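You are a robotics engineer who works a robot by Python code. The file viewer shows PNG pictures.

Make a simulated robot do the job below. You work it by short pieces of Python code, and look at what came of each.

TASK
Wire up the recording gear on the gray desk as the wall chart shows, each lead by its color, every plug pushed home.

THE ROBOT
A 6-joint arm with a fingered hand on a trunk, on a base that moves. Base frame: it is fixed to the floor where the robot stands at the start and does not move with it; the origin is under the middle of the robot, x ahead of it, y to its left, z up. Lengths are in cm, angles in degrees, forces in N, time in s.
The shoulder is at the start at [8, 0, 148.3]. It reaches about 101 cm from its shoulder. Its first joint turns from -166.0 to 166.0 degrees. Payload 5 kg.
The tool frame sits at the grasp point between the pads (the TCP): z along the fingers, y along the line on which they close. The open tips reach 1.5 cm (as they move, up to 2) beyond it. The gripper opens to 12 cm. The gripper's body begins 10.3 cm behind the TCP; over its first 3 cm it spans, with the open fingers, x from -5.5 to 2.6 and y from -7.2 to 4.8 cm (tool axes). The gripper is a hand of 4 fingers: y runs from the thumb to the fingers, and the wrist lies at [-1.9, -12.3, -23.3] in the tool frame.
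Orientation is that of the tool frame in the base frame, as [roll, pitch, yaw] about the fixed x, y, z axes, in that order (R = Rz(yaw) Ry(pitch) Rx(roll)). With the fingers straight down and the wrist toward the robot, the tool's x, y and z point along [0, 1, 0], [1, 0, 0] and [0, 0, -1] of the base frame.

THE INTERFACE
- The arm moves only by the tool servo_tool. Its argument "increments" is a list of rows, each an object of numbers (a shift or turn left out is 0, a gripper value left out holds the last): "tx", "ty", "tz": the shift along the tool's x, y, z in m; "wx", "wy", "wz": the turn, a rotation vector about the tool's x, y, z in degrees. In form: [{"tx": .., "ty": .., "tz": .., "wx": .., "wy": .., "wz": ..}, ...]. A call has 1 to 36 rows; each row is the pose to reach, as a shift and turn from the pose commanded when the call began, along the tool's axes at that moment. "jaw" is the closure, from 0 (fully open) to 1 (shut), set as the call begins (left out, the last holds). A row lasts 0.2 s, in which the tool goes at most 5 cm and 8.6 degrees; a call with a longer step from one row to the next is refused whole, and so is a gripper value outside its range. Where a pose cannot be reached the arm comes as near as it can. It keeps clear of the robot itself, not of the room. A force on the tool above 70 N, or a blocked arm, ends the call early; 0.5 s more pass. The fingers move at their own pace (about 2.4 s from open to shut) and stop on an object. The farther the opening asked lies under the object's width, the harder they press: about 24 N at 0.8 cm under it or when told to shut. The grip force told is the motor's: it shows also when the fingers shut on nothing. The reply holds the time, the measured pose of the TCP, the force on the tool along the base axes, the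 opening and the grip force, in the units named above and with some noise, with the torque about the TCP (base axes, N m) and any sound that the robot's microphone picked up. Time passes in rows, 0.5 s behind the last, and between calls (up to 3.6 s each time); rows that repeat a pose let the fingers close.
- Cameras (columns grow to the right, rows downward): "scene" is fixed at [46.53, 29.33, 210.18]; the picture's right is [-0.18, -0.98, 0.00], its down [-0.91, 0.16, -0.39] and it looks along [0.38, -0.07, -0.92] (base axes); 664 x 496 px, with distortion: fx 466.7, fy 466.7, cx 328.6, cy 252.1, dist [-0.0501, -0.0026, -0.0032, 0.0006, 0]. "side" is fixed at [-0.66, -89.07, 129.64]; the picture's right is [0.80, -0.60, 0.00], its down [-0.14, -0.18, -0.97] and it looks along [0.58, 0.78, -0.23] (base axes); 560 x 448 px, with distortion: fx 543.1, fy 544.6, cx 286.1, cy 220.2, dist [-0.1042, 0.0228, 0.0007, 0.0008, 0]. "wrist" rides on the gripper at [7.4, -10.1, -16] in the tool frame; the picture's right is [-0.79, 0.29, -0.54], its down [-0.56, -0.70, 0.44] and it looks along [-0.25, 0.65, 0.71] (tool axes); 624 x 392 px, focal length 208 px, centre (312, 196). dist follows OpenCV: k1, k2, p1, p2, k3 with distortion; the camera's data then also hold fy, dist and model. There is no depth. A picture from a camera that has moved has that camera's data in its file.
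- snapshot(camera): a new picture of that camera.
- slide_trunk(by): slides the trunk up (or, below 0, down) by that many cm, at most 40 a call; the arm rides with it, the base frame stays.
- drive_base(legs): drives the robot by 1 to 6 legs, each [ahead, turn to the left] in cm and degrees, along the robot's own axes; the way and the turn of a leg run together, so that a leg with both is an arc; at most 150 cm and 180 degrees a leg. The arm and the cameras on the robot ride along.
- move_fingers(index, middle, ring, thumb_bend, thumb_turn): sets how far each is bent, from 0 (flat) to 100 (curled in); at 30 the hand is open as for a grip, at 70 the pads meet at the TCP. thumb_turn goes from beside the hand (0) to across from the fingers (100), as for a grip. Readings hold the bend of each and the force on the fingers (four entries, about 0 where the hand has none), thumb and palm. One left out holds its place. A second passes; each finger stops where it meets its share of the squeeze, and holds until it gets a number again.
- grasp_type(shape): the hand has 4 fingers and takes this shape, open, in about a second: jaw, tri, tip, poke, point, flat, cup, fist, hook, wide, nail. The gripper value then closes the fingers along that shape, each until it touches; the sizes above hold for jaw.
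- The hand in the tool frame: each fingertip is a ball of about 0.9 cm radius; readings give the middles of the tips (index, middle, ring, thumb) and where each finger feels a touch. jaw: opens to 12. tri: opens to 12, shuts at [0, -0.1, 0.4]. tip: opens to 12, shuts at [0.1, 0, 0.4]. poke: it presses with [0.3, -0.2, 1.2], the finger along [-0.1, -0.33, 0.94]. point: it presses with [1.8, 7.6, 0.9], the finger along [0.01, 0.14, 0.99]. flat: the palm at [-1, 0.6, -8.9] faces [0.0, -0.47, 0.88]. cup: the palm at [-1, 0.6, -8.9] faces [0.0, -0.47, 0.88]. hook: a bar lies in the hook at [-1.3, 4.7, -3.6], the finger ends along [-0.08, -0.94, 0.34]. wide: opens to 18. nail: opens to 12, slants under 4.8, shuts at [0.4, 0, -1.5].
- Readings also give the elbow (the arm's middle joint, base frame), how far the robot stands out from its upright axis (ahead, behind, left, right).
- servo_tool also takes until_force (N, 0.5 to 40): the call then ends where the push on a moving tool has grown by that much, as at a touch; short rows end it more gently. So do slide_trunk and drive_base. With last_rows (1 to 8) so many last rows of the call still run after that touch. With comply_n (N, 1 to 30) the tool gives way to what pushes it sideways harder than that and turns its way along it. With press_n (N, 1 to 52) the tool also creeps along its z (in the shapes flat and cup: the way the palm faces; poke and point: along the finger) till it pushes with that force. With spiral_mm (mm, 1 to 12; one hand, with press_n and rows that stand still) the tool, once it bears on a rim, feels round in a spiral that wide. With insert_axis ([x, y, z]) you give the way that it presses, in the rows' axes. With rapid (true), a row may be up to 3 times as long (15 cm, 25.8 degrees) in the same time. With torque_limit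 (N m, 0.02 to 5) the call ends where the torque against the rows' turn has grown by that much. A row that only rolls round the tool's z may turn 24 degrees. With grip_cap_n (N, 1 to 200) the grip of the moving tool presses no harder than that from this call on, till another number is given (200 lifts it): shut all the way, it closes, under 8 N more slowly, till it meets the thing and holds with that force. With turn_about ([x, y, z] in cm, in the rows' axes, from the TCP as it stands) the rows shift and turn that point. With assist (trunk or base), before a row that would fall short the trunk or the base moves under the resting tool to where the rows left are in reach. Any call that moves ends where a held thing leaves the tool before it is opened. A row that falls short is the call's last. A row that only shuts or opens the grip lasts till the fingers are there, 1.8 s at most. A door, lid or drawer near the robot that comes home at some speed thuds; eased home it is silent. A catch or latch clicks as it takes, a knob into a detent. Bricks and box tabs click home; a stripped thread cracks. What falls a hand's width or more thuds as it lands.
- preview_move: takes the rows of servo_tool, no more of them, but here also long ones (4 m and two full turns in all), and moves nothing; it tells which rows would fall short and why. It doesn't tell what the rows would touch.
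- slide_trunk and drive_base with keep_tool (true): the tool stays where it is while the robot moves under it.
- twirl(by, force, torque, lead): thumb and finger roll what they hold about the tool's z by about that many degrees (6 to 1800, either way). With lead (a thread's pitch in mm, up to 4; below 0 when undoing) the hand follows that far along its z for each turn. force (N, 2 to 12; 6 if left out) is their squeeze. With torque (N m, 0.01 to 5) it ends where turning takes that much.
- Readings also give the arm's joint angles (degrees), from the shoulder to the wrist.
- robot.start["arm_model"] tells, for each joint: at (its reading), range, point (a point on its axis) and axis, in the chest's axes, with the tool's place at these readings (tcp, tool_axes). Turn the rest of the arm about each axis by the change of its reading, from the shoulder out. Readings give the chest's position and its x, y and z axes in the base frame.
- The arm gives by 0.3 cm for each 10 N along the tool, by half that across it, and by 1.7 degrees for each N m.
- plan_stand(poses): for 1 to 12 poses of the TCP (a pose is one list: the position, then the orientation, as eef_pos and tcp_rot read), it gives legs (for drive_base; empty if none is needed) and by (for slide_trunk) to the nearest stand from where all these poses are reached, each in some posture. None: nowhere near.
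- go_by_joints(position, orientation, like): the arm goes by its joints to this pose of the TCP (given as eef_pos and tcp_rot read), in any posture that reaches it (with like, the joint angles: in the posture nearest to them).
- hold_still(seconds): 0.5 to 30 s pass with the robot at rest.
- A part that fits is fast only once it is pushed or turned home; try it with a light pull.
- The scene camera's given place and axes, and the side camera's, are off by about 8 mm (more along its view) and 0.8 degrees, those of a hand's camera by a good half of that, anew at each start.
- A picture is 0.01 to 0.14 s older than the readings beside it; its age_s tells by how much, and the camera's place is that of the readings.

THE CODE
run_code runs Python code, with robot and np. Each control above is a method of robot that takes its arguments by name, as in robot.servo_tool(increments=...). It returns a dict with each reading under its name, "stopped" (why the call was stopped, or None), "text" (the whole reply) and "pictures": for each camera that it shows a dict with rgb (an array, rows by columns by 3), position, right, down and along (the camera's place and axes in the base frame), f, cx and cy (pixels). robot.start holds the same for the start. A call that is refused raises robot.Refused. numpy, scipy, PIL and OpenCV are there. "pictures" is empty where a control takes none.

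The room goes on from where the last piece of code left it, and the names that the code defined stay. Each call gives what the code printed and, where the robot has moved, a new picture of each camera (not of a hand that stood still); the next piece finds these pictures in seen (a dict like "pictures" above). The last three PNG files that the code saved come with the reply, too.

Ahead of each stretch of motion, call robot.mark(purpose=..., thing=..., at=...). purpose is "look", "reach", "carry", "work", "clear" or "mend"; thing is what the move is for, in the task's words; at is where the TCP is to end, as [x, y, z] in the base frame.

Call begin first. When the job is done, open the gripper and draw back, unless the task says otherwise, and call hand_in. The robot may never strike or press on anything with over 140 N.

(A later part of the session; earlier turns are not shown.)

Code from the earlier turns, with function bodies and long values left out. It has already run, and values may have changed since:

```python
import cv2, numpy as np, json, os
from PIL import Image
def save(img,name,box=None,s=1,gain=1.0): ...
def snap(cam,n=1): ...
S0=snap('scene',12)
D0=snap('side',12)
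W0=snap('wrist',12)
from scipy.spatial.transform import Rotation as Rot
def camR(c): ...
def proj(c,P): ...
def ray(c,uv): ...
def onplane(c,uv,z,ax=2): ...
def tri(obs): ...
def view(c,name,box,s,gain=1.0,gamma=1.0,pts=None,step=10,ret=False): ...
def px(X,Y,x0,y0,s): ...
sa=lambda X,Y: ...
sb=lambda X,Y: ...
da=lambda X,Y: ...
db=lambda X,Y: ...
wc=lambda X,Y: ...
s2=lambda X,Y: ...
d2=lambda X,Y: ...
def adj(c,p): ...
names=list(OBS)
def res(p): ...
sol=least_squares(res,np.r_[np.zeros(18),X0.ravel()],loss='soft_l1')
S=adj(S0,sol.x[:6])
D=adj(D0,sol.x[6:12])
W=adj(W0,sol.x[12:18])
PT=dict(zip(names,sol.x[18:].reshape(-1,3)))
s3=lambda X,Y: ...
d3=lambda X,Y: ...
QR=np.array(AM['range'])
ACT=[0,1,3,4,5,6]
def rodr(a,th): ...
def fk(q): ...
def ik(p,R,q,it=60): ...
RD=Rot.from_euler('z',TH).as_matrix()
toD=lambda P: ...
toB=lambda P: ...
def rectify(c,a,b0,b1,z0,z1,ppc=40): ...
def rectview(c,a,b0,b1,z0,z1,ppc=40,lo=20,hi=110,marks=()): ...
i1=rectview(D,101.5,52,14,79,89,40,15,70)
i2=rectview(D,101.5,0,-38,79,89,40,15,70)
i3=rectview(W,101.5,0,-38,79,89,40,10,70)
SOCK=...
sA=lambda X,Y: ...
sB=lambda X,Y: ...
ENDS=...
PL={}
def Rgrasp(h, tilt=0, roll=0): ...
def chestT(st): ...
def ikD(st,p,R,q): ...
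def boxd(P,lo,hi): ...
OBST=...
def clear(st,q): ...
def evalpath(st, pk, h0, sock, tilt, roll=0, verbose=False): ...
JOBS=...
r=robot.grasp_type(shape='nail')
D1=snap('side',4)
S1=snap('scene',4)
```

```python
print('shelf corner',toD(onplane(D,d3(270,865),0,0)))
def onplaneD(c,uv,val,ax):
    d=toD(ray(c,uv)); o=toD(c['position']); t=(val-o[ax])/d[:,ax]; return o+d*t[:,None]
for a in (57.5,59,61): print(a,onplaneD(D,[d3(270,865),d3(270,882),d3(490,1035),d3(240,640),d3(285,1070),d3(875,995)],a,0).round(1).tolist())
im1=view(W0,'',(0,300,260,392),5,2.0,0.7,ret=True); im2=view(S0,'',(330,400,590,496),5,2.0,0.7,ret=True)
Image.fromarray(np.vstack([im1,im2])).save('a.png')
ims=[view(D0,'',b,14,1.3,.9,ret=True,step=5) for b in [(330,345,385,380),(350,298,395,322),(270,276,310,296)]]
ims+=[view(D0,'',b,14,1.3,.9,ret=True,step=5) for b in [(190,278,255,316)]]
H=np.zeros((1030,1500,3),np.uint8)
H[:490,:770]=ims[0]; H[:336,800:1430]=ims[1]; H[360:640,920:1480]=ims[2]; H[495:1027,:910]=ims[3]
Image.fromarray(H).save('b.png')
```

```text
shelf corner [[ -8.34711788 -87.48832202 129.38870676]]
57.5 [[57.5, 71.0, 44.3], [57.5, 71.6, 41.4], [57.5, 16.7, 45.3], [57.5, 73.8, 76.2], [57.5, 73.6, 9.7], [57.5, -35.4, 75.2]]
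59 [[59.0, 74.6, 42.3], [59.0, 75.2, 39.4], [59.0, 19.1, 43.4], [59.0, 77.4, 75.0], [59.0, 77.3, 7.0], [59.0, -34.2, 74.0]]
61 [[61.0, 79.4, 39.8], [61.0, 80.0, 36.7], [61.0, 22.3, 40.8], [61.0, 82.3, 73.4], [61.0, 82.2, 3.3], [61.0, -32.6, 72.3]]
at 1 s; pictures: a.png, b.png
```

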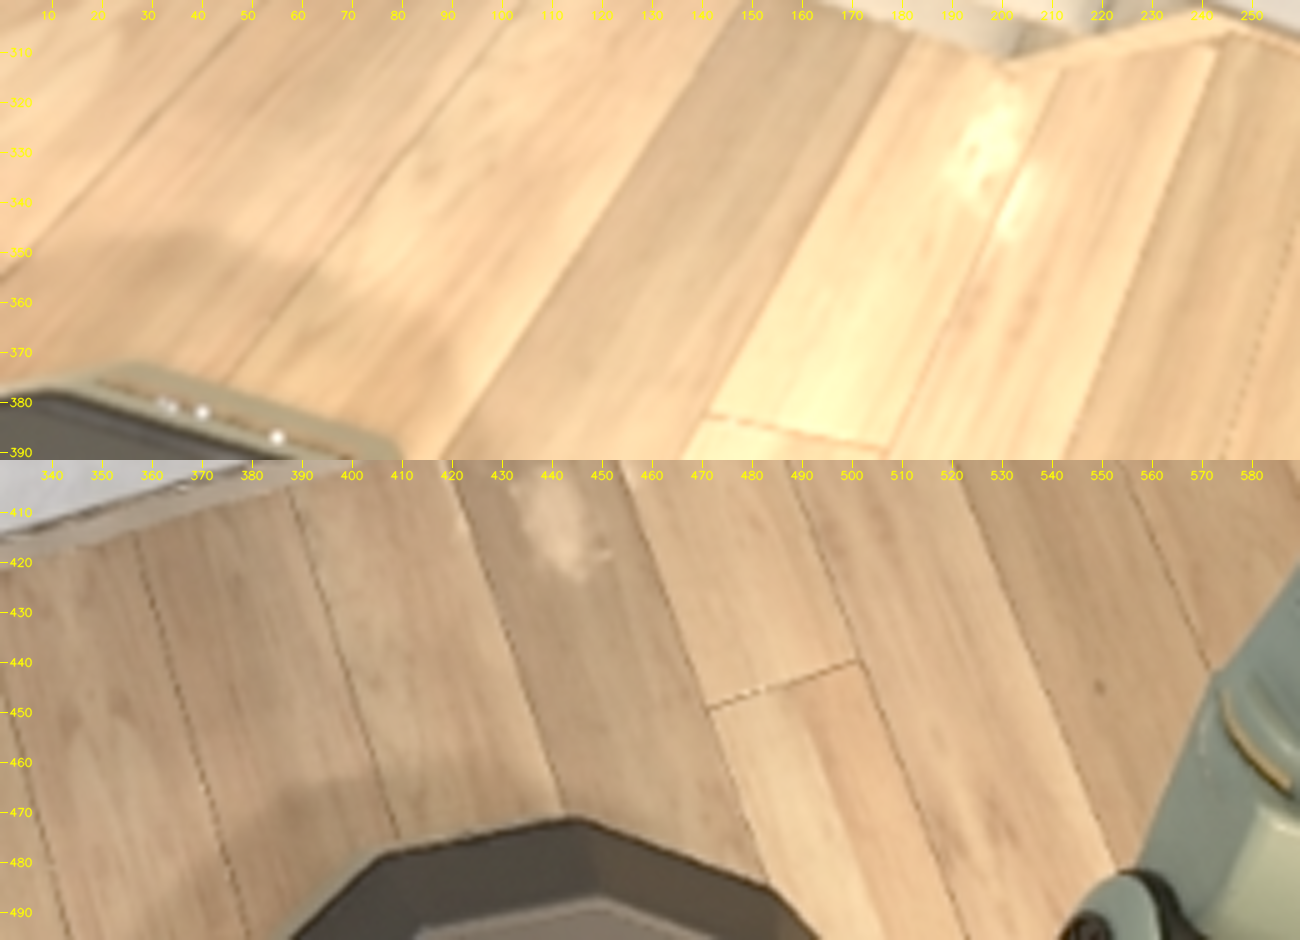

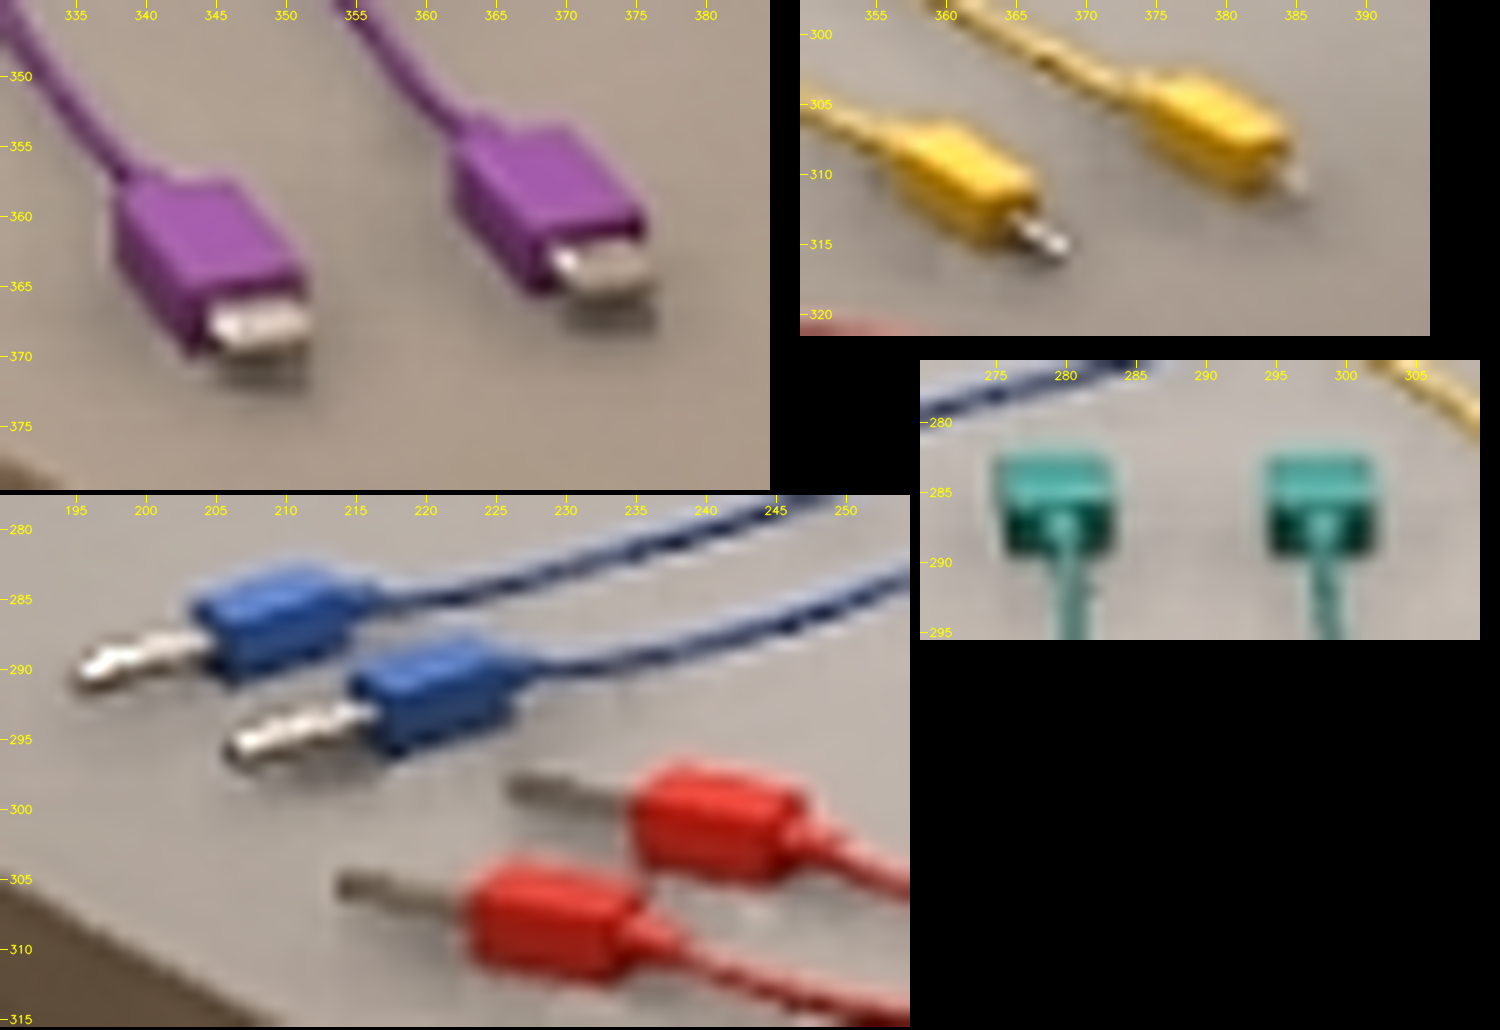

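```python
for w in [(11,378),(28,372),(79,388)]:
    for s_ in [(444,471),(405,479),(484,485)]:
        P,e=tri([(S,s_),(W,w)]); print(w,s_,P.round(1),np.array(e).tolist())
from scipy.optimize import minimize
def boxpts(L,Wd,H): return np.array([[x,y,z] for x in (-L/2,L/2) for y in (-Wd/2,Wd/2) for z in (-H/2,H/2)])
def ring(x,r,n=10,ry=None): 
    t=np.linspace(0,2*np.pi,n,endpoint=False); return np.c_[np.full(n,x),(ry or r)*np.cos(t),r*np.sin(t)]
def sil(c,parts,box,ss=6,blur=.7):
    x0,y0,x1,y1=box; m=np.zeros(((y1-y0)*ss,(x1-x0)*ss),np.uint8)
    for P in parts:
        uv=(proj(c,P)-[x0,y0]+.5)*ss-.5
        h=cv2.convexHull(np.round(uv*16).astype(np.int32)); cv2.fillConvexPoly(m,h,255,cv2.LINE_8,4)
    m=cv2.resize(m.astype(np.float32)/255,(x1-x0,y1-y0),interpolation=cv2.INTER_AREA)
    return cv2.GaussianBlur(m,(0,0),blur) if blur else m
def plugR(h,pitch=0,roll=0): return Rot.from_euler('ZYX',[h,-pitch,roll],degrees=True).as_matrix()
def draw_wire(im,c,P,box,s,col=(0,255,255),edges=None):
    uv=(proj(c,P)-[box[0],box[1]]+.5)*s-.5
    for i,j in (edges or [(0,1),(0,2),(1,3),(2,3),(4,5),(4,6),(5,7),(6,7),(0,4),(1,5),(2,6),(3,7)]):
        cv2.line(im,tuple(np.round(uv[i]*16).astype(int).tolist()),tuple(np.round(uv[j]*16).astype(int).tolist()),col,1,cv2.LINE_AA,4)
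def cbox(c,P,m):
    uv=proj(c,P)[0]; x0=int(round(uv[0]))-m; y0=int(round(uv[1]))-m
    H,Wd=c['rgb'].shape[:2]; x0=min(max(x0,0),Wd-2*m); y0=min(max(y0,0),H-2*m); return (x0,y0,x0+2*m,y0+2*m)
def alpha(c,box,P):
    im=c['rgb'][box[1]:box[3],box[0]:box[2]].astype(np.float32)
    bg=np.median(np.vstack([im[0],im[-1],im[:,0],im[:,-1]]),0); n=bg/np.linalg.norm(bg)
    ch=im-(im@n)[...,None]*n; lum=np.maximum(im@n,1)
    uv=np.round(proj(c,P)[0]-box[:2]).astype(int); fg=ch[uv[1]-1:uv[1]+2,uv[0]-1:uv[0]+2].reshape(-1,3).mean(0)
    d=fg/np.linalg.norm(fg); a=(ch@d)/(fg@d)
    return np.clip(a*1.25,0,1)
out=[]
for k in ['teal1','teal2','pur1','pur2','yel1','yel2','red1']:
    p,h=PL[k]; row=[]
    L,Wd,H={'t':(2.6,2.1,1.0),'p':(2.6,1.8,0.95),'y':(2.6,1.1,1.1),'r':(3.0,1.4,1.4)}[k[0]]
    P=toB(np.array([p[0],p[1],p[2]])+boxpts(L,Wd,H)@plugR(h).T)
    for c,m in [(S,12),(D,12),(W,18)]:
        box=cbox(c,toB(p),m); s=216/(2*m); im=view(c,'',box,s,1.4,.9,ret=True,step=0); draw_wire(im,c,P,box,s); row.append(im)
    out.append(np.vstack(row))
Image.fromarray(np.hstack(out)).save('a.png')
```

```text
(11, 378) (444, 471) [34.1 -0.3 50.5] [[-3.1, -5.7], [-9.5, 13.5]]
(11, 378) (405, 479) [29.1  7.7 15.3] [[0.2, 0.3], [0.4, -0.6]]
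(11, 378) (484, 485) [34.5 -5.2 72.5] [[-9.8, -21.6], [-54.7, 65.1]]
(28, 372) (444, 471) [34.2 -1.  46.3] [[-3.6, -7.1], [-10.8, 15.3]]
(28, 372) (405, 479) [29.   6.9  7.1] [[-0.6, -1.2], [-1.3, 2.0]]
(28, 372) (484, 485) [34.7 -5.8 70.7] [[-9.7, -23.0], [-54.0, 64.2]]
(79, 388) (444, 471) [29.4 -8.2 10.7] [[-0.9, -1.4], [-1.2, 2.6]]
(79, 388) (405, 479) [ 20.2  -2.  -58.3] [[3.8, 4.8], [2.5, -7.6]]
(79, 388) (484, 485) [ 31.3 -11.4  48.4] [[-8.3, -17.7], [-24.3, 38.4]]
at 1 s; pictures: a.png
```

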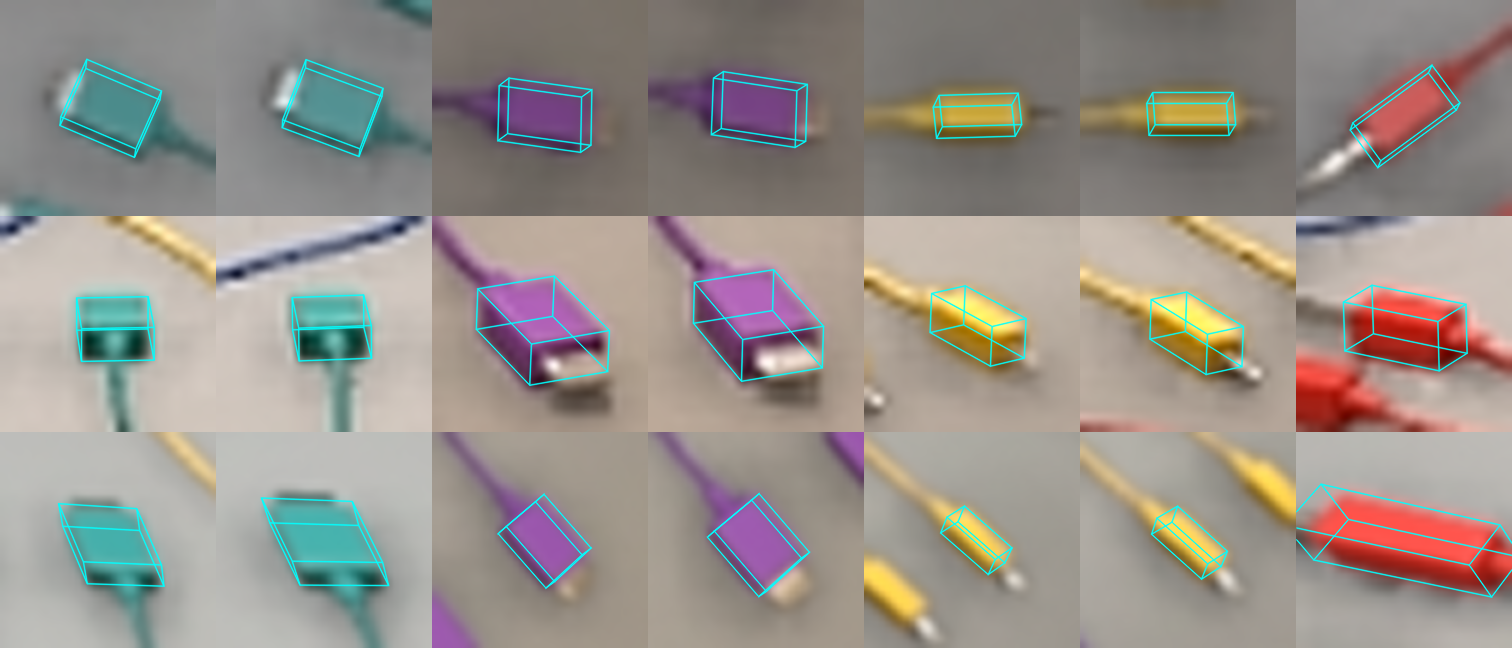

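```python
def summ(st,jobs,tilt):
    out=[]
    for k,sk in jobs:
        p,h=PL[k]; best=None
        for hh in ([h] if abs(h)<70 else [h,h-360*np.sign(h)]):
            e=evalpath(st,p,hh,sk,tilt)
            if e is not None and not isinstance(e[0],str):
                sc=(min(e[0][2]-10,e[0][3],e[0][4],e[0][5]),e[1],round(hh))
                if best is None or sc>best: best=sc
        out.append(f"{k}:{'--' if best is None else '%d/%.0f/%d'%best}")
    return ' '.join(out)
for a in (28,33,37):
    for b in (4,10):
        for z in (134,142,150):
            print((a,b,z),summ((a,b,0,z),JOBS,10))
```

```text
(28, 4, 134) teal1:21/5/50 teal2:18/4/53 yel1:-- yel2:-- pur1:-- pur2:-- wh1:1/2/225 wh2:1/9/226 bk1:13/9/184 bk2:13/9/189
(28, 4, 142) teal1:32/5/50 teal2:29/4/53 yel1:-- yel2:-- pur1:-- pur2:-- wh1:12/2/225 wh2:14/9/226 bk1:24/9/184 bk2:--
(28, 4, 150) teal1:25/5/50 teal2:6/4/53 yel1:-- yel2:-- pur1:-- pur2:-- wh1:-- wh2:-- bk1:12/9/184 bk2:--
(28, 10, 134) teal1:22/5/50 teal2:16/4/53 yel1:-- yel2:-- pur1:-- pur2:-- wh1:-- wh2:-- bk1:14/9/184 bk2:12/9/189
(28, 10, 142) teal1:33/5/50 teal2:28/4/53 yel1:-- yel2:-- pur1:-- pur2:-- wh1:7/2/225 wh2:7/9/226 bk1:25/9/184 bk2:23/9/189
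(28, 10, 150) teal1:16/5/50 teal2:-- yel1:-- yel2:-- pur1:-- pur2:-- wh1:-- wh2:18/9/226 bk1:23/9/184 bk2:--
(33, 4, 134) teal1:16/5/50 teal2:11/4/53 yel1:-- yel2:-- pur1:-- pur2:-- wh1:-- wh2:-- bk1:8/8/184 bk2:6/9/189
(33, 4, 142) teal1:27/5/50 teal2:22/4/53 yel1:-- yel2:-- pur1:-- pur2:-- wh1:9/2/225 wh2:10/9/226 bk1:18/9/184 bk2:18/9/189
(33, 4, 150) teal1:40/5/50 teal2:35/4/53 yel1:-- yel2:-- pur1:-- pur2:-- wh1:17/2/225 wh2:23/9/226 bk1:30/9/184 bk2:--
(33, 10, 134) teal1:15/5/50 teal2:10/4/53 yel1:-- yel2:-- pur1:-- pur2:-- wh1:-- wh2:-- bk1:10/8/184 bk2:6/8/189
(33, 10, 142) teal1:26/5/50 teal2:21/4/53 yel1:-- yel2:-- pur1:-- pur2:-- wh1:4/2/225 wh2:4/9/226 bk1:20/9/184 bk2:16/9/189
(33, 10, 150) teal1:39/5/50 teal2:27/4/53 yel1:-- yel2:-- pur1:-- pur2:-- wh1:-- wh2:17/9/226 bk1:32/9/184 bk2:19/9/189
(37, 4, 134) teal1:10/5/50 teal2:6/4/53 yel1:-- yel2:-- pur1:-- pur2:-- wh1:-- wh2:-- bk1:5/7/184 bk2:1/8/189
(37, 4, 142) teal1:21/5/50 teal2:17/4/53 yel1:-- yel2:-- pur1:-- pur2:-- wh1:7/2/225 wh2:8/9/226 bk1:15/9/184 bk2:12/9/189
(37, 4, 150) teal1:34/5/50 teal2:30/4/53 yel1:-- yel2:-- pur1:-- pur2:-- wh1:19/2/225 wh2:21/9/226 bk1:26/9/184 bk2:22/9/189
(37, 10, 134) teal1:9/5/50 teal2:5/4/53 yel1:-- yel2:-- pur1:-- pur2:-- wh1:-- wh2:-- bk1:4/7/184 bk2:2/7/189
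(37, 10, 142) teal1:21/5/50 teal2:17/4/53 yel1:-- yel2:-- pur1:-- pur2:-- wh1:2/2/225 wh2:3/9/226 bk1:15/9/184 bk2:12/9/189
(37, 10, 150) teal1:34/5/50 teal2:30/4/53 yel1:-- yel2:-- pur1:-- pur2:-- wh1:14/2/225 wh2:15/9/226 bk1:27/9/184 bk2:24/9/189
at 1 s; pictures: none, as the robot has not moved
```

```python
def allik(st,p,R):
    sols=[]
    for seed in ([0,60,0,40,60,-60,-60],[0,60,0,40,-60,-60,60],[0,60,0,40,0,-60,160],[0,60,0,40,0,-60,-160],[0,40,0,60,150,80,0],[0,40,0,60,-150,80,0],[0,40,0,60,150,80,120],[0,40,0,60,-150,80,-120]):
        q,e=ikD(st,p,R,seed)
        if e<.05 and not any(np.abs(q-s).max()<3 for s in sols): sols.append(q)
    return sols
for st in [(37,4,0,142),(37,4,0,150),(37,-6,0,150)]:
    print(st)
    for k,sk in JOBS[2:6]:
        p,h=PL[k]
        print(' ',k,[q.round(0)[ACT].tolist() for q in allik(st,p,Rgrasp(h,10))],'->',sk,[q.round(0)[ACT].tolist() for q in allik(st,[99.8,SOCK[sk],83.4],Rgrasp(0,10))])
        for hh in (h,h+360): print('     ',round(hh),evalpath(st,p,hh,sk,10))
```

```text
(37, 4, 0, 142)
  yel1 [] -> camM [[6.0, 16.0, 84.0, -36.0, -87.0, 85.0], [6.0, 16.0, 84.0, 144.0, 87.0, -95.0]]
      -105 ('fail', 0.43, array([   5.,   24.,    0.,   78.,  -38., -115.,  120.]))
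      255 ('fail', 0.71, array([  30.,   35.,    0.,   56.,   29., -115., -111.]))
  yel2 [] -> recL [[-41.0, 46.0, 33.0, -33.0, -97.0, 135.0], [-41.0, 46.0, 33.0, 147.0, 98.0, -45.0]]
      -106 ('fail', 0.21, array([ -33.,   35.,    0.,   58.,  -30., -115.,  141.]))
      254 ('fail', 0.71, array([  18.,   20.,    0.,   81.,   37., -115.,  -93.]))
  pur1 [] -> disk [[-27.0, 25.0, 70.0, -38.0, -103.0, 115.0], [-27.0, 25.0, 70.0, 142.0, 103.0, -65.0]]
      -115 ('fail', 0.21, array([ -20.,   18.,    0.,   86.,  -37., -115.,  123.]))
      245 ('fail', 0.64, array([  42.,   11.,    0.,   95.,   38., -115.,  -90.]))
  pur2 [] -> recD [[-38.0, 38.0, 48.0, -35.0, -102.0, 129.0], [-38.0, 38.0, 48.0, 145.0, 102.0, -51.0]]
      -115 ('fail', 0.14, array([ -33.,   27.,    0.,   70.,  -34., -115.,  133.]))
      245 ('fail', 0.64, array([  39.,    3.,    0.,  106.,   40., -115.,  -85.]))
(37, 4, 0, 150)
  yel1 [] -> camM [[6.0, 17.0, 69.0, -37.0, -75.0, 94.0], [6.0, 17.0, 69.0, 143.0, 75.0, -86.0]]
      -105 ('fail', 0.93, array([  14.,   37.,    0.,   33.,  -13., -106.,  172.]))
      255 ('fail', 0.79, array([  26.,   51.,    0.,    9.,   18.,  -94., -138.]))
  yel2 [] -> recL []
      -106 None
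      254 None
  pur1 [[44.0, 16.0, 66.0, -21.0, -114.0, 161.0], [44.0, 16.0, 66.0, 159.0, 114.0, -19.0]] -> disk [[-27.0, 27.0, 53.0, -37.0, -91.0, 124.0], [-27.0, 27.0, 53.0, 143.0, 91.0, -56.0]]
      -115 ('fail', 0.36, array([ -12.,   13.,    0.,   80.,  -32., -115.,  138.]))
      245 ('fail', 0.71, array([  43.,   15.,    0.,   75.,   26., -115., -118.]))
  pur2 [] -> recD []
      -115 None
      245 None
(37, -6, 0, 150)
  yel1 [[6.0, 34.0, 37.0, -3.0, -109.0, -168.0]] -> camM [[-6.0, 17.0, 69.0, -38.0, -83.0, 103.0], [-6.0, 17.0, 69.0, 142.0, 83.0, -77.0]]
      -105 ('fail', 0.64, array([  -2.,   28.,    0.,   56.,  -22., -115.,  159.]))
      255 (array([139.,  67.,  32., 126.,   6.,   4.]), np.float64(1.5), array([ -6.,  17.,   0.,  69., -38., -83., 103.]), array([   6.,   34.,    0.,   37.,   -3., -109., -168.]))
  yel2 [] -> recL []
      -106 None
      254 None
  pur1 [] -> disk [[-36.0, 43.0, 25.0, -35.0, -85.0, 138.0], [-36.0, 42.0, 25.0, 145.0, 85.0, -42.0]]
      -115 ('fail', 0.29, array([ -27.,   21.,    0.,   68.,  -28., -115.,  146.]))
      245 ('fail', 0.71, array([  33.,    6.,    0.,   87.,   31., -115., -106.]))
  pur2 [] -> recD []
      -115 None
      245 None
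at 1 s; pictures: none, as the robot has not moved
```

```python
def marg(q): 
    m=np.minimum(q-QR[:,0],QR[:,1]-q); return min(m[3]-10,m[5],m[6],m[4],m[1])
def bestz(a,b,p,R,zs=(128,134,140,146,151,155.5)):
    best=(-99,None,None)
    for z in zs:
        st=(a,b,0,z)
        for seed in ([0,30,0,50,0,-100,150],[0,30,0,50,0,-100,-150]):
            q,e=ikD(st,p,R,seed)
            if e<.05 and marg(q)>best[0]: best=(marg(q),z,q)
    return best
for tilt in (0,10):
  print('tilt',tilt)
  for a in (30,34,38):
    for b in (-2,4,10):
        s=''
        for k in ['yel1','yel2','pur1','pur2','wh1']:
            m,z,q=bestz(a,b,PL[k][0],Rgrasp(PL[k][1],tilt)); s+=f" {k}:{m:.0f}@{z}/{'' if q is None else round(q[6])}"
        for sk in ['recL','monP']:
            m,z,q=bestz(a,b,[99.8,SOCK[sk],83.4],Rgrasp(0,tilt)); s+=f" {sk}:{m:.0f}@{z}"
        print((a,b),s)
```

```text
tilt 0
(30, -2)  yel1:-99@None/ yel2:-99@None/ pur1:4@155.5/168 pur2:5@155.5/166 wh1:27@146/-109 recL:-99@None monP:36@140
(30, 4)  yel1:-99@None/ yel2:-99@None/ pur1:7@155.5/165 pur2:10@155.5/161 wh1:23@151/-118 recL:-99@None monP:33@134
(30, 10)  yel1:-99@None/ yel2:-99@None/ pur1:5@151/161 pur2:12@155.5/160 wh1:23@151/-119 recL:5@134 monP:32@128
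(34, -2)  yel1:-99@None/ yel2:-99@None/ pur1:7@155.5/164 pur2:4@155.5/162 wh1:26@151/-111 recL:-99@None monP:39@146
(34, 4)  yel1:-99@None/ yel2:-99@None/ pur1:12@155.5/160 pur2:8@155.5/157 wh1:25@151/-112 recL:4@134 monP:37@140
(34, 10)  yel1:-99@None/ yel2:0@146/171 pur1:10@151/155 pur2:15@155.5/155 wh1:28@155.5/-121 recL:16@140 monP:35@134
(38, -2)  yel1:-99@None/ yel2:-99@None/ pur1:5@155.5/160 pur2:4@155.5/158 wh1:29@151/-106 recL:-99@None monP:40@151
(38, 4)  yel1:-99@None/ yel2:-99@None/ pur1:10@155.5/156 pur2:7@155.5/153 wh1:32@155.5/-114 recL:13@140 monP:43@146
(38, 10)  yel1:3@146/169 yel2:2@151/170 pur1:17@155.5/155 pur2:13@155.5/150 wh1:26@155.5/-117 recL:16@146 monP:40@140
tilt 10
(30, -2)  yel1:-99@None/ yel2:2@146/-169 pur1:-99@None/ pur2:-99@None/ wh1:17@140/-101 recL:-99@None monP:40@140
(30, 4)  yel1:-99@None/ yel2:-99@None/ pur1:3@151/169 pur2:2@155.5/170 wh1:19@146/-109 recL:8@128 monP:43@140
(30, 10)  yel1:-99@None/ yel2:-99@None/ pur1:4@151/168 pur2:8@151/163 wh1:13@146/-110 recL:12@140 monP:43@134
(34, -2)  yel1:0@146/-172 yel2:3@151/-169 pur1:-99@None/ pur2:1@155.5/171 wh1:23@146/-103 recL:7@128 monP:46@146
(34, 4)  yel1:-99@None/ yel2:-99@None/ pur1:4@151/165 pur2:6@155.5/166 wh1:17@151/-111 recL:9@134 monP:43@146
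(34, 10)  yel1:-99@None/ yel2:-99@None/ pur1:9@151/163 pur2:9@155.5/163 wh1:19@151/-112 recL:14@140 monP:46@140
(38, -2)  yel1:0@151/-172 yel2:2@155.5/-170 pur1:3@155.5/169 pur2:5@155.5/167 wh1:19@151/-105 recL:8@134 monP:50@151
(38, 4)  yel1:-99@None/ yel2:-99@None/ pur1:7@155.5/165 pur2:9@155.5/162 wh1:21@151/-105 recL:11@140 monP:49@146
(38, 10)  yel1:-99@None/ yel2:-99@None/ pur1:9@155.5/163 pur2:14@155.5/158 wh1:25@155.5/-113 recL:18@146 monP:45@140
at 1 s; pictures: none, as the robot has not moved
```

```python
robot.mark(purpose='reach',thing='teal lead, first plug',at=[82.9,17.3,82.0])
r=robot.drive_base(legs=[[7,21],[19,0]]); print(r['text'])
W2=snap('wrist',6)
```

```text
time_s: 4.0
eef_pos: [90.17, 8.87, 109.45]
tcp_rot: [-180.0, 0.0, 111.2]
ft_force: [-0.7, -0.1, 0.2]
wrist_torque: [0.01, -0.03, 0.0]
gripper_width: 11.59
gripper_force: 0.1
shape: nail
bend: [32.0, 93.0, 95.0, 30.0, 97.0]
finger forces: [0.0, 0.0, 0.0, 0.0, 0.1, 0.1]
fingertips: [[0.01, 6.31, 0.55], [-1.17, -0.37, -5.59], [-3.34, -0.82, -6.48], [0.0, -7.02, 0.27]]
joint angles: [31.6, 23.6, 0.0, 108.9, 18.6, -99.3, -23.0]
elbow: [52.45, 7.55, 112.86]
trunk travel left (down, up): [-76.2, 7.8]
robot x, y, heading: [25.31, 8.27, 21.4]
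stands out: [68.2, 29.6, 33.8, 33.8]
chest position: [25.08, 8.16, 148.25]
chest axes: [[0.9326, 0.361, 0.002], [-0.361, 0.9326, 0.0001], [-0.0018, -0.0008, 1.0]]
at 4 s; pictures: scene, wrist, side
```

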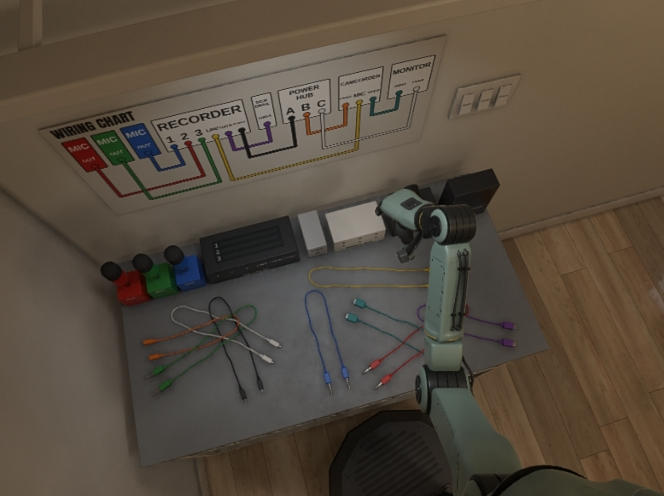

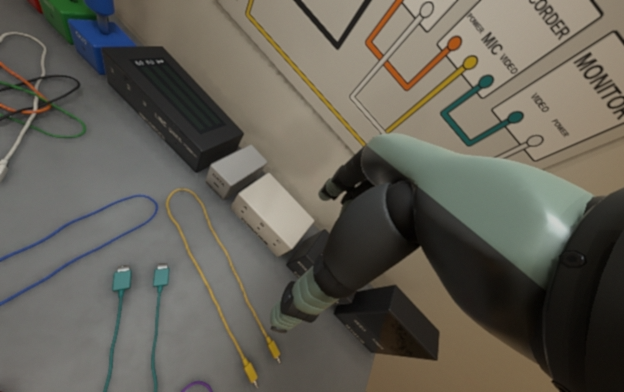

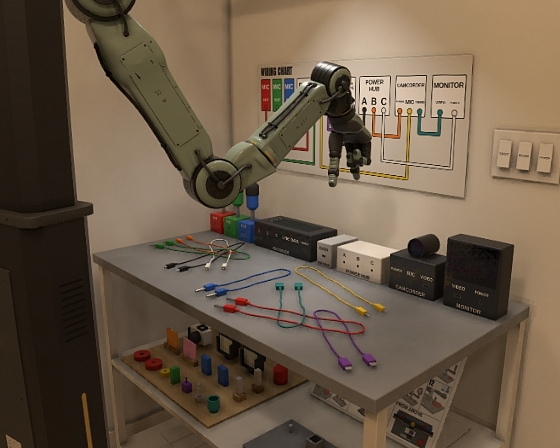

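```python
from scipy.spatial.transform import Slerp
LAST={}
def note(r):
    LAST.clear(); LAST.update({k:v for k,v in r.items() if k!='pictures'}); return r
note(r)
def poseD(r=None):
    r=r or LAST
    return toD(r['eef_pos']), RD.T@Rot.from_euler('xyz',r['tcp_rot'],degrees=True).as_matrix()
def stand(r=None):
    r=r or LAST; c=toD(r['chest position']); x=toD(r['chest axes'][0]); return (c[0],c[1],np.degrees(np.arctan2(x[1],x[0])),c[2])
def hte(R):
    e=Rot.from_matrix(R@np.diag([1,-1,-1.])).as_euler('ZXY',degrees=True); return np.array([e[0],-e[2],e[1]])  # heading, tilt, roll
def brief(r=None):
    r=r or LAST; p,R=poseD(r)
    print(f"t={r['time_s']} p={p.round(2)} htr={hte(R).round(1)} F={toD(r['ft_force']).round(1)} T={toD(r['wrist_torque']).round(2)} w={r['gripper_width']} g={r['gripper_force']} ff={r['finger forces']} tips={r['fingertips'][0]},{r['fingertips'][3]} q={np.round(r['joint angles'])[ACT]} stop={r['stopped']}")
    known=('time_s','eef_pos','tcp_rot','ft_force','wrist_torque','gripper_','shape','bend','finger forces','fingertips','joint angles','elbow','trunk travel','robot x','stands out','chest ')
    for l in r['text'].split('\n'):
        if not l.startswith(known): print('   >',l)
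def rows_from(poses,base=None):
    p0,R0=base or poseD(); rows=[]
    for p,R in poses:
        t=R0.T@(np.array(p)-p0)/100; w=np.degrees(Rot.from_matrix(R0.T@R).as_rotvec())
        rows.append(dict(tx=float(t[0]),ty=float(t[1]),tz=float(t[2]),wx=float(w[0]),wy=float(w[1]),wz=float(w[2])))
    return rows
from scipy.interpolate import PchipInterpolator
def path(ways,v=4.0,w=7.5,start=None):
    # ways: list of [a,b,z,heading,tilt,roll] (heading unwrapped from the present one); smooth, eased at both ends
    if start is None:
        p0,R0=poseD(); e=hte(R0); e[0]+=360*np.round((ways[0][3]-e[0])/360) if HEAD is None else 360*np.round((HEAD-e[0])/360); start=np.r_[p0,e]
    K=np.vstack([start]+[np.array(x,float) for x in ways])
    d=np.maximum(np.linalg.norm(np.diff(K[:,:3],axis=0),axis=1)/v,np.linalg.norm(np.diff(K[:,3:],axis=0),axis=1)/w); s=np.r_[0,np.cumsum(np.maximum(d,1e-3))]
    f=PchipInterpolator(s,K); ss=np.linspace(0,s[-1],800); Q=f(ss)
    dd=np.maximum(np.linalg.norm(np.diff(Q[:,:3],axis=0),axis=1)/v,np.linalg.norm(np.diff(Q[:,3:],axis=0),axis=1)/w); u=np.r_[0,np.cumsum(dd+1e-9)]
    T=u[-1]; n=int(np.ceil(T+1.2)) if T>1 else 2
    sp=np.minimum(1,np.minimum(np.arange(n)+1,n-np.arange(n))/2.0); sp*=T/sp.sum()
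    while sp.max()>1.02: n+=1; sp=np.minimum(1,np.minimum(np.arange(n)+1,n-np.arange(n))/2.0); sp*=T/sp.sum()
    return np.array([f(np.interp(x,u,ss)) for x in np.cumsum(sp)])
HEAD=None
def P6(x): return (np.array(x[:3]),Rgrasp(x[3],x[4],x[5]))
def check(K,st=None,q=None,show=True):
    st=st or stand(); q=np.array(LAST['joint angles'],float) if q is None else q; qs=[];es=[]
    for x in K:
        q,e=ikD(st,*P6(x),q); qs.append(q); es.append(e)
    qs=np.array(qs); mg=np.minimum(qs-QR[:,0],QR[:,1]-qs)[:,ACT].min(0); cl=min(clear(st,q) for q in qs)
    if show: print('rows',len(K),'maxerr',round(max(es),2),'margins',mg.round(0),'clear',round(cl,1),'qend',qs[-1][ACT].round(0))
    return max(es),mg,cl,qs
def run(K,jaw=None,base=None,**kw):
    global HEAD
    for i in range(0,len(K),36):
        rows=rows_from([P6(x) for x in K[i:i+36]],base if i==0 else P6(K[i-1]))
        a=dict(increments=rows,**kw)
        if jaw is not None and i==0: a['jaw']=jaw
        r=note(robot.servo_tool(**a))
        if r['stopped']: break
    HEAD=K[-1][3]; brief(r); return r
brief(); print(stand())
p,h=PL['teal1']
K=path([[p[0],p[1],88,h,10,0]]); check(K)
check(K[-1:],st=(39.2,9.5,15.7,148.3))
```

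```text
t=4.0 p=[ 90.6    0.27 109.45] htr=[105.7  -0.    0. ] F=[-0.7 -0.   0.2] T=[ 0.01 -0.03  0.  ] w=11.59 g=0.1 ff=[0.0, 0.0, 0.0, 0.0, 0.1, 0.1] tips=[0.01, 6.31, 0.55],[0.0, -7.02, 0.27] q=[ 32.  24. 109.  19. -99. -23.] stop=None
(np.float64(25.74163775395757), np.float64(5.741087505344818), np.float64(15.710915103842455), np.float64(148.25))
rows 9 maxerr 0.0 margins [134.  66.  36. 142.  18. 120.] clear 20.6 qend [  8.  -0. 102. -22. -70.  52.]
rows 1 maxerr 0.0 margins [151.  46.  28. 145.  48. 124.] clear 20.6 qend [ 13. -20. 119. -19. -67.  48.]
at 4 s; pictures: none, as the robot has not moved
```

```python
robot.mark(purpose='reach',thing='teal lead, first plug',at=toB([p[0],p[1],88]).round(1).tolist())
r=run(K,jaw=0.72)
r=note(robot.drive_base(legs=[[14,0]],keep_tool=True)); brief(); print(stand(),r['stands out'],r['fingertips'],r['bend'])
W3=snap('wrist',6); D3=snap('side',6); S3=snap('scene',6)
view(D3,'a.png',(250,190,350,295),10,1.6,0.8)
view(W3,'b.png',(180,130,400,330),5,1.5,0.8)
```

```text
t=6.2 p=[84.29  9.46 87.7 ] htr=[50.  10.1 -0.1] F=[-0.5  1.2  0. ] T=[-0.01 -0.04  0.  ] w=3.3 g=0.0 ff=[0.0, 0.0, 0.1, 0.0, 0.0, 0.0] tips=[0.42, 2.45, -1.5],[0.3, -2.73, -1.7] q=[  9.  -1. 102. -22. -69.  52.] stop=None
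   > joints allow a turn about the tool's z of: [80.0, -180.0]
t=8.8 p=[84.3   9.42 87.71] htr=[50.2 10.1  0. ] F=[ 0.4 -0.3 -0.3] T=[ 0.02 -0.    0.01] w=3.37 g=0.0 ff=[0.0, 0.0, 0.0, 0.0, 0.0, 0.1] tips=[0.32, 2.58, -1.39],[0.3, -2.73, -1.7] q=[  9.  -2. 104. -21. -70.  52.] stop=stopped in leg 1: the robot was blocked (the scanner: something stands in the base's way); the commanded pose is now the measured one
   > stops so far: 1
   > stopped in leg 1: the robot was blocked (the scanner: something stands in the base's way); the commanded pose is now the measured one
(np.float64(27.15057652035466), np.float64(6.18929677850128), np.float64(15.731082363101189), np.float64(148.16)) [60.5, 29.6, 33.8, 33.8] [[0.32, 2.58, -1.39], [-1.21, -0.45, -5.46], [-3.33, -0.76, -6.46], [0.3, -2.73, -1.7]] [70.0, 93.0, 95.0, 48.0, 100.0]
at 9 s; pictures: scene, wrist, side, a.png, b.png
```

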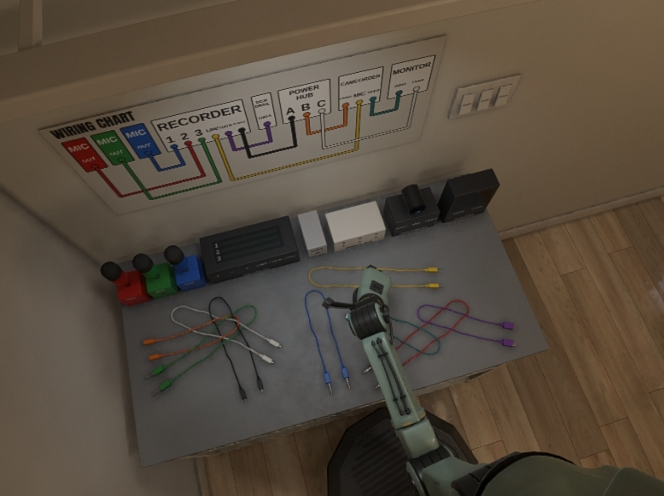

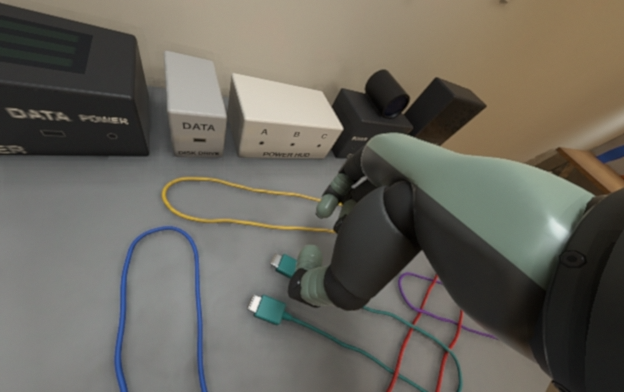

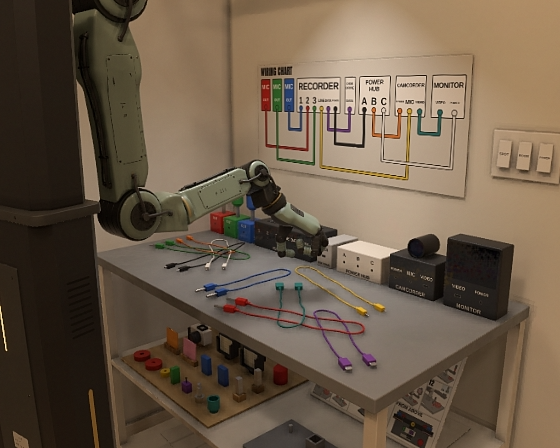

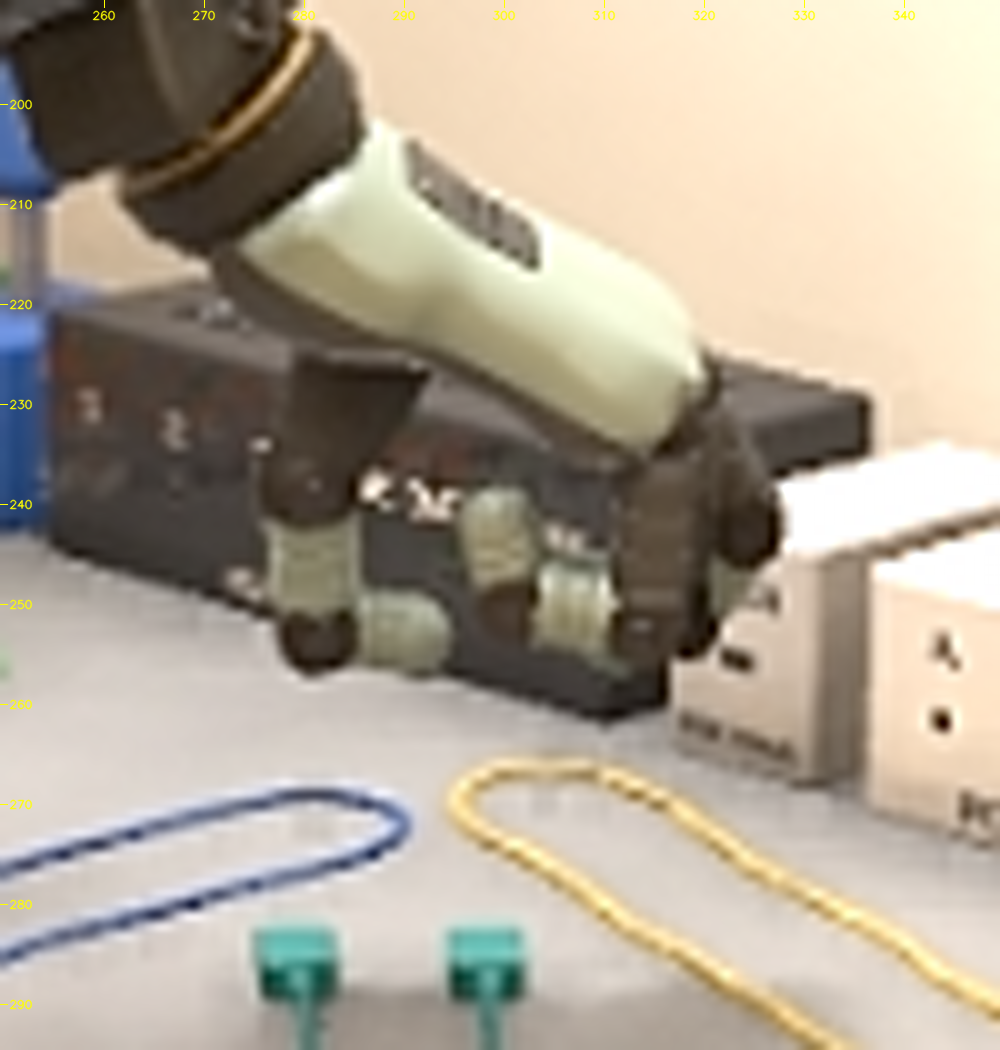

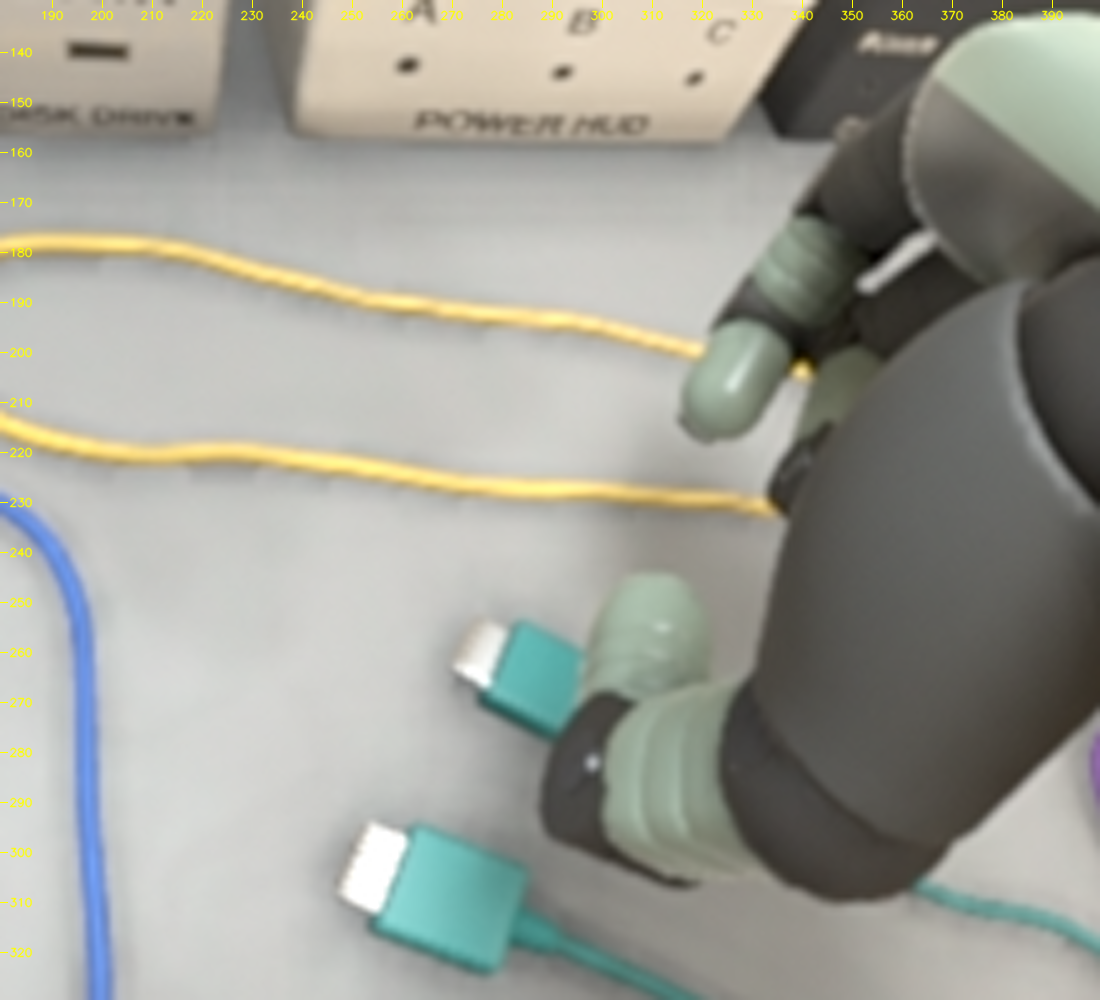

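```python
HE=sol.x[12:18].copy()
def Wc(c): return adj(c,HE)
ks=[k for k in names]
view(W2,'a.png',(20,0,460,392),3.3,1.6,0.8,pts=[proj(Wc(W2),PT[k])[0] for k in ks],step=20)
view(W3,'b.png',(0,20,500,190),3,1.6,0.8,pts=[proj(Wc(W3),PT[k])[0] for k in ks],step=20)
print(W3['position'],W3['right'],W3['along'],W3['f'],W3.keys())
```

```text
[ 76.96  26.61 104.83] [-0.2556 -0.8818  0.3964] [ 0.4694 -0.4716 -0.7465] 208.2 dict_keys(['position', 'right', 'down', 'along', 'f', 'cx', 'cy', 'age_s', 'rgb', 'r'])
at 9 s; pictures: a.png, b.png
```

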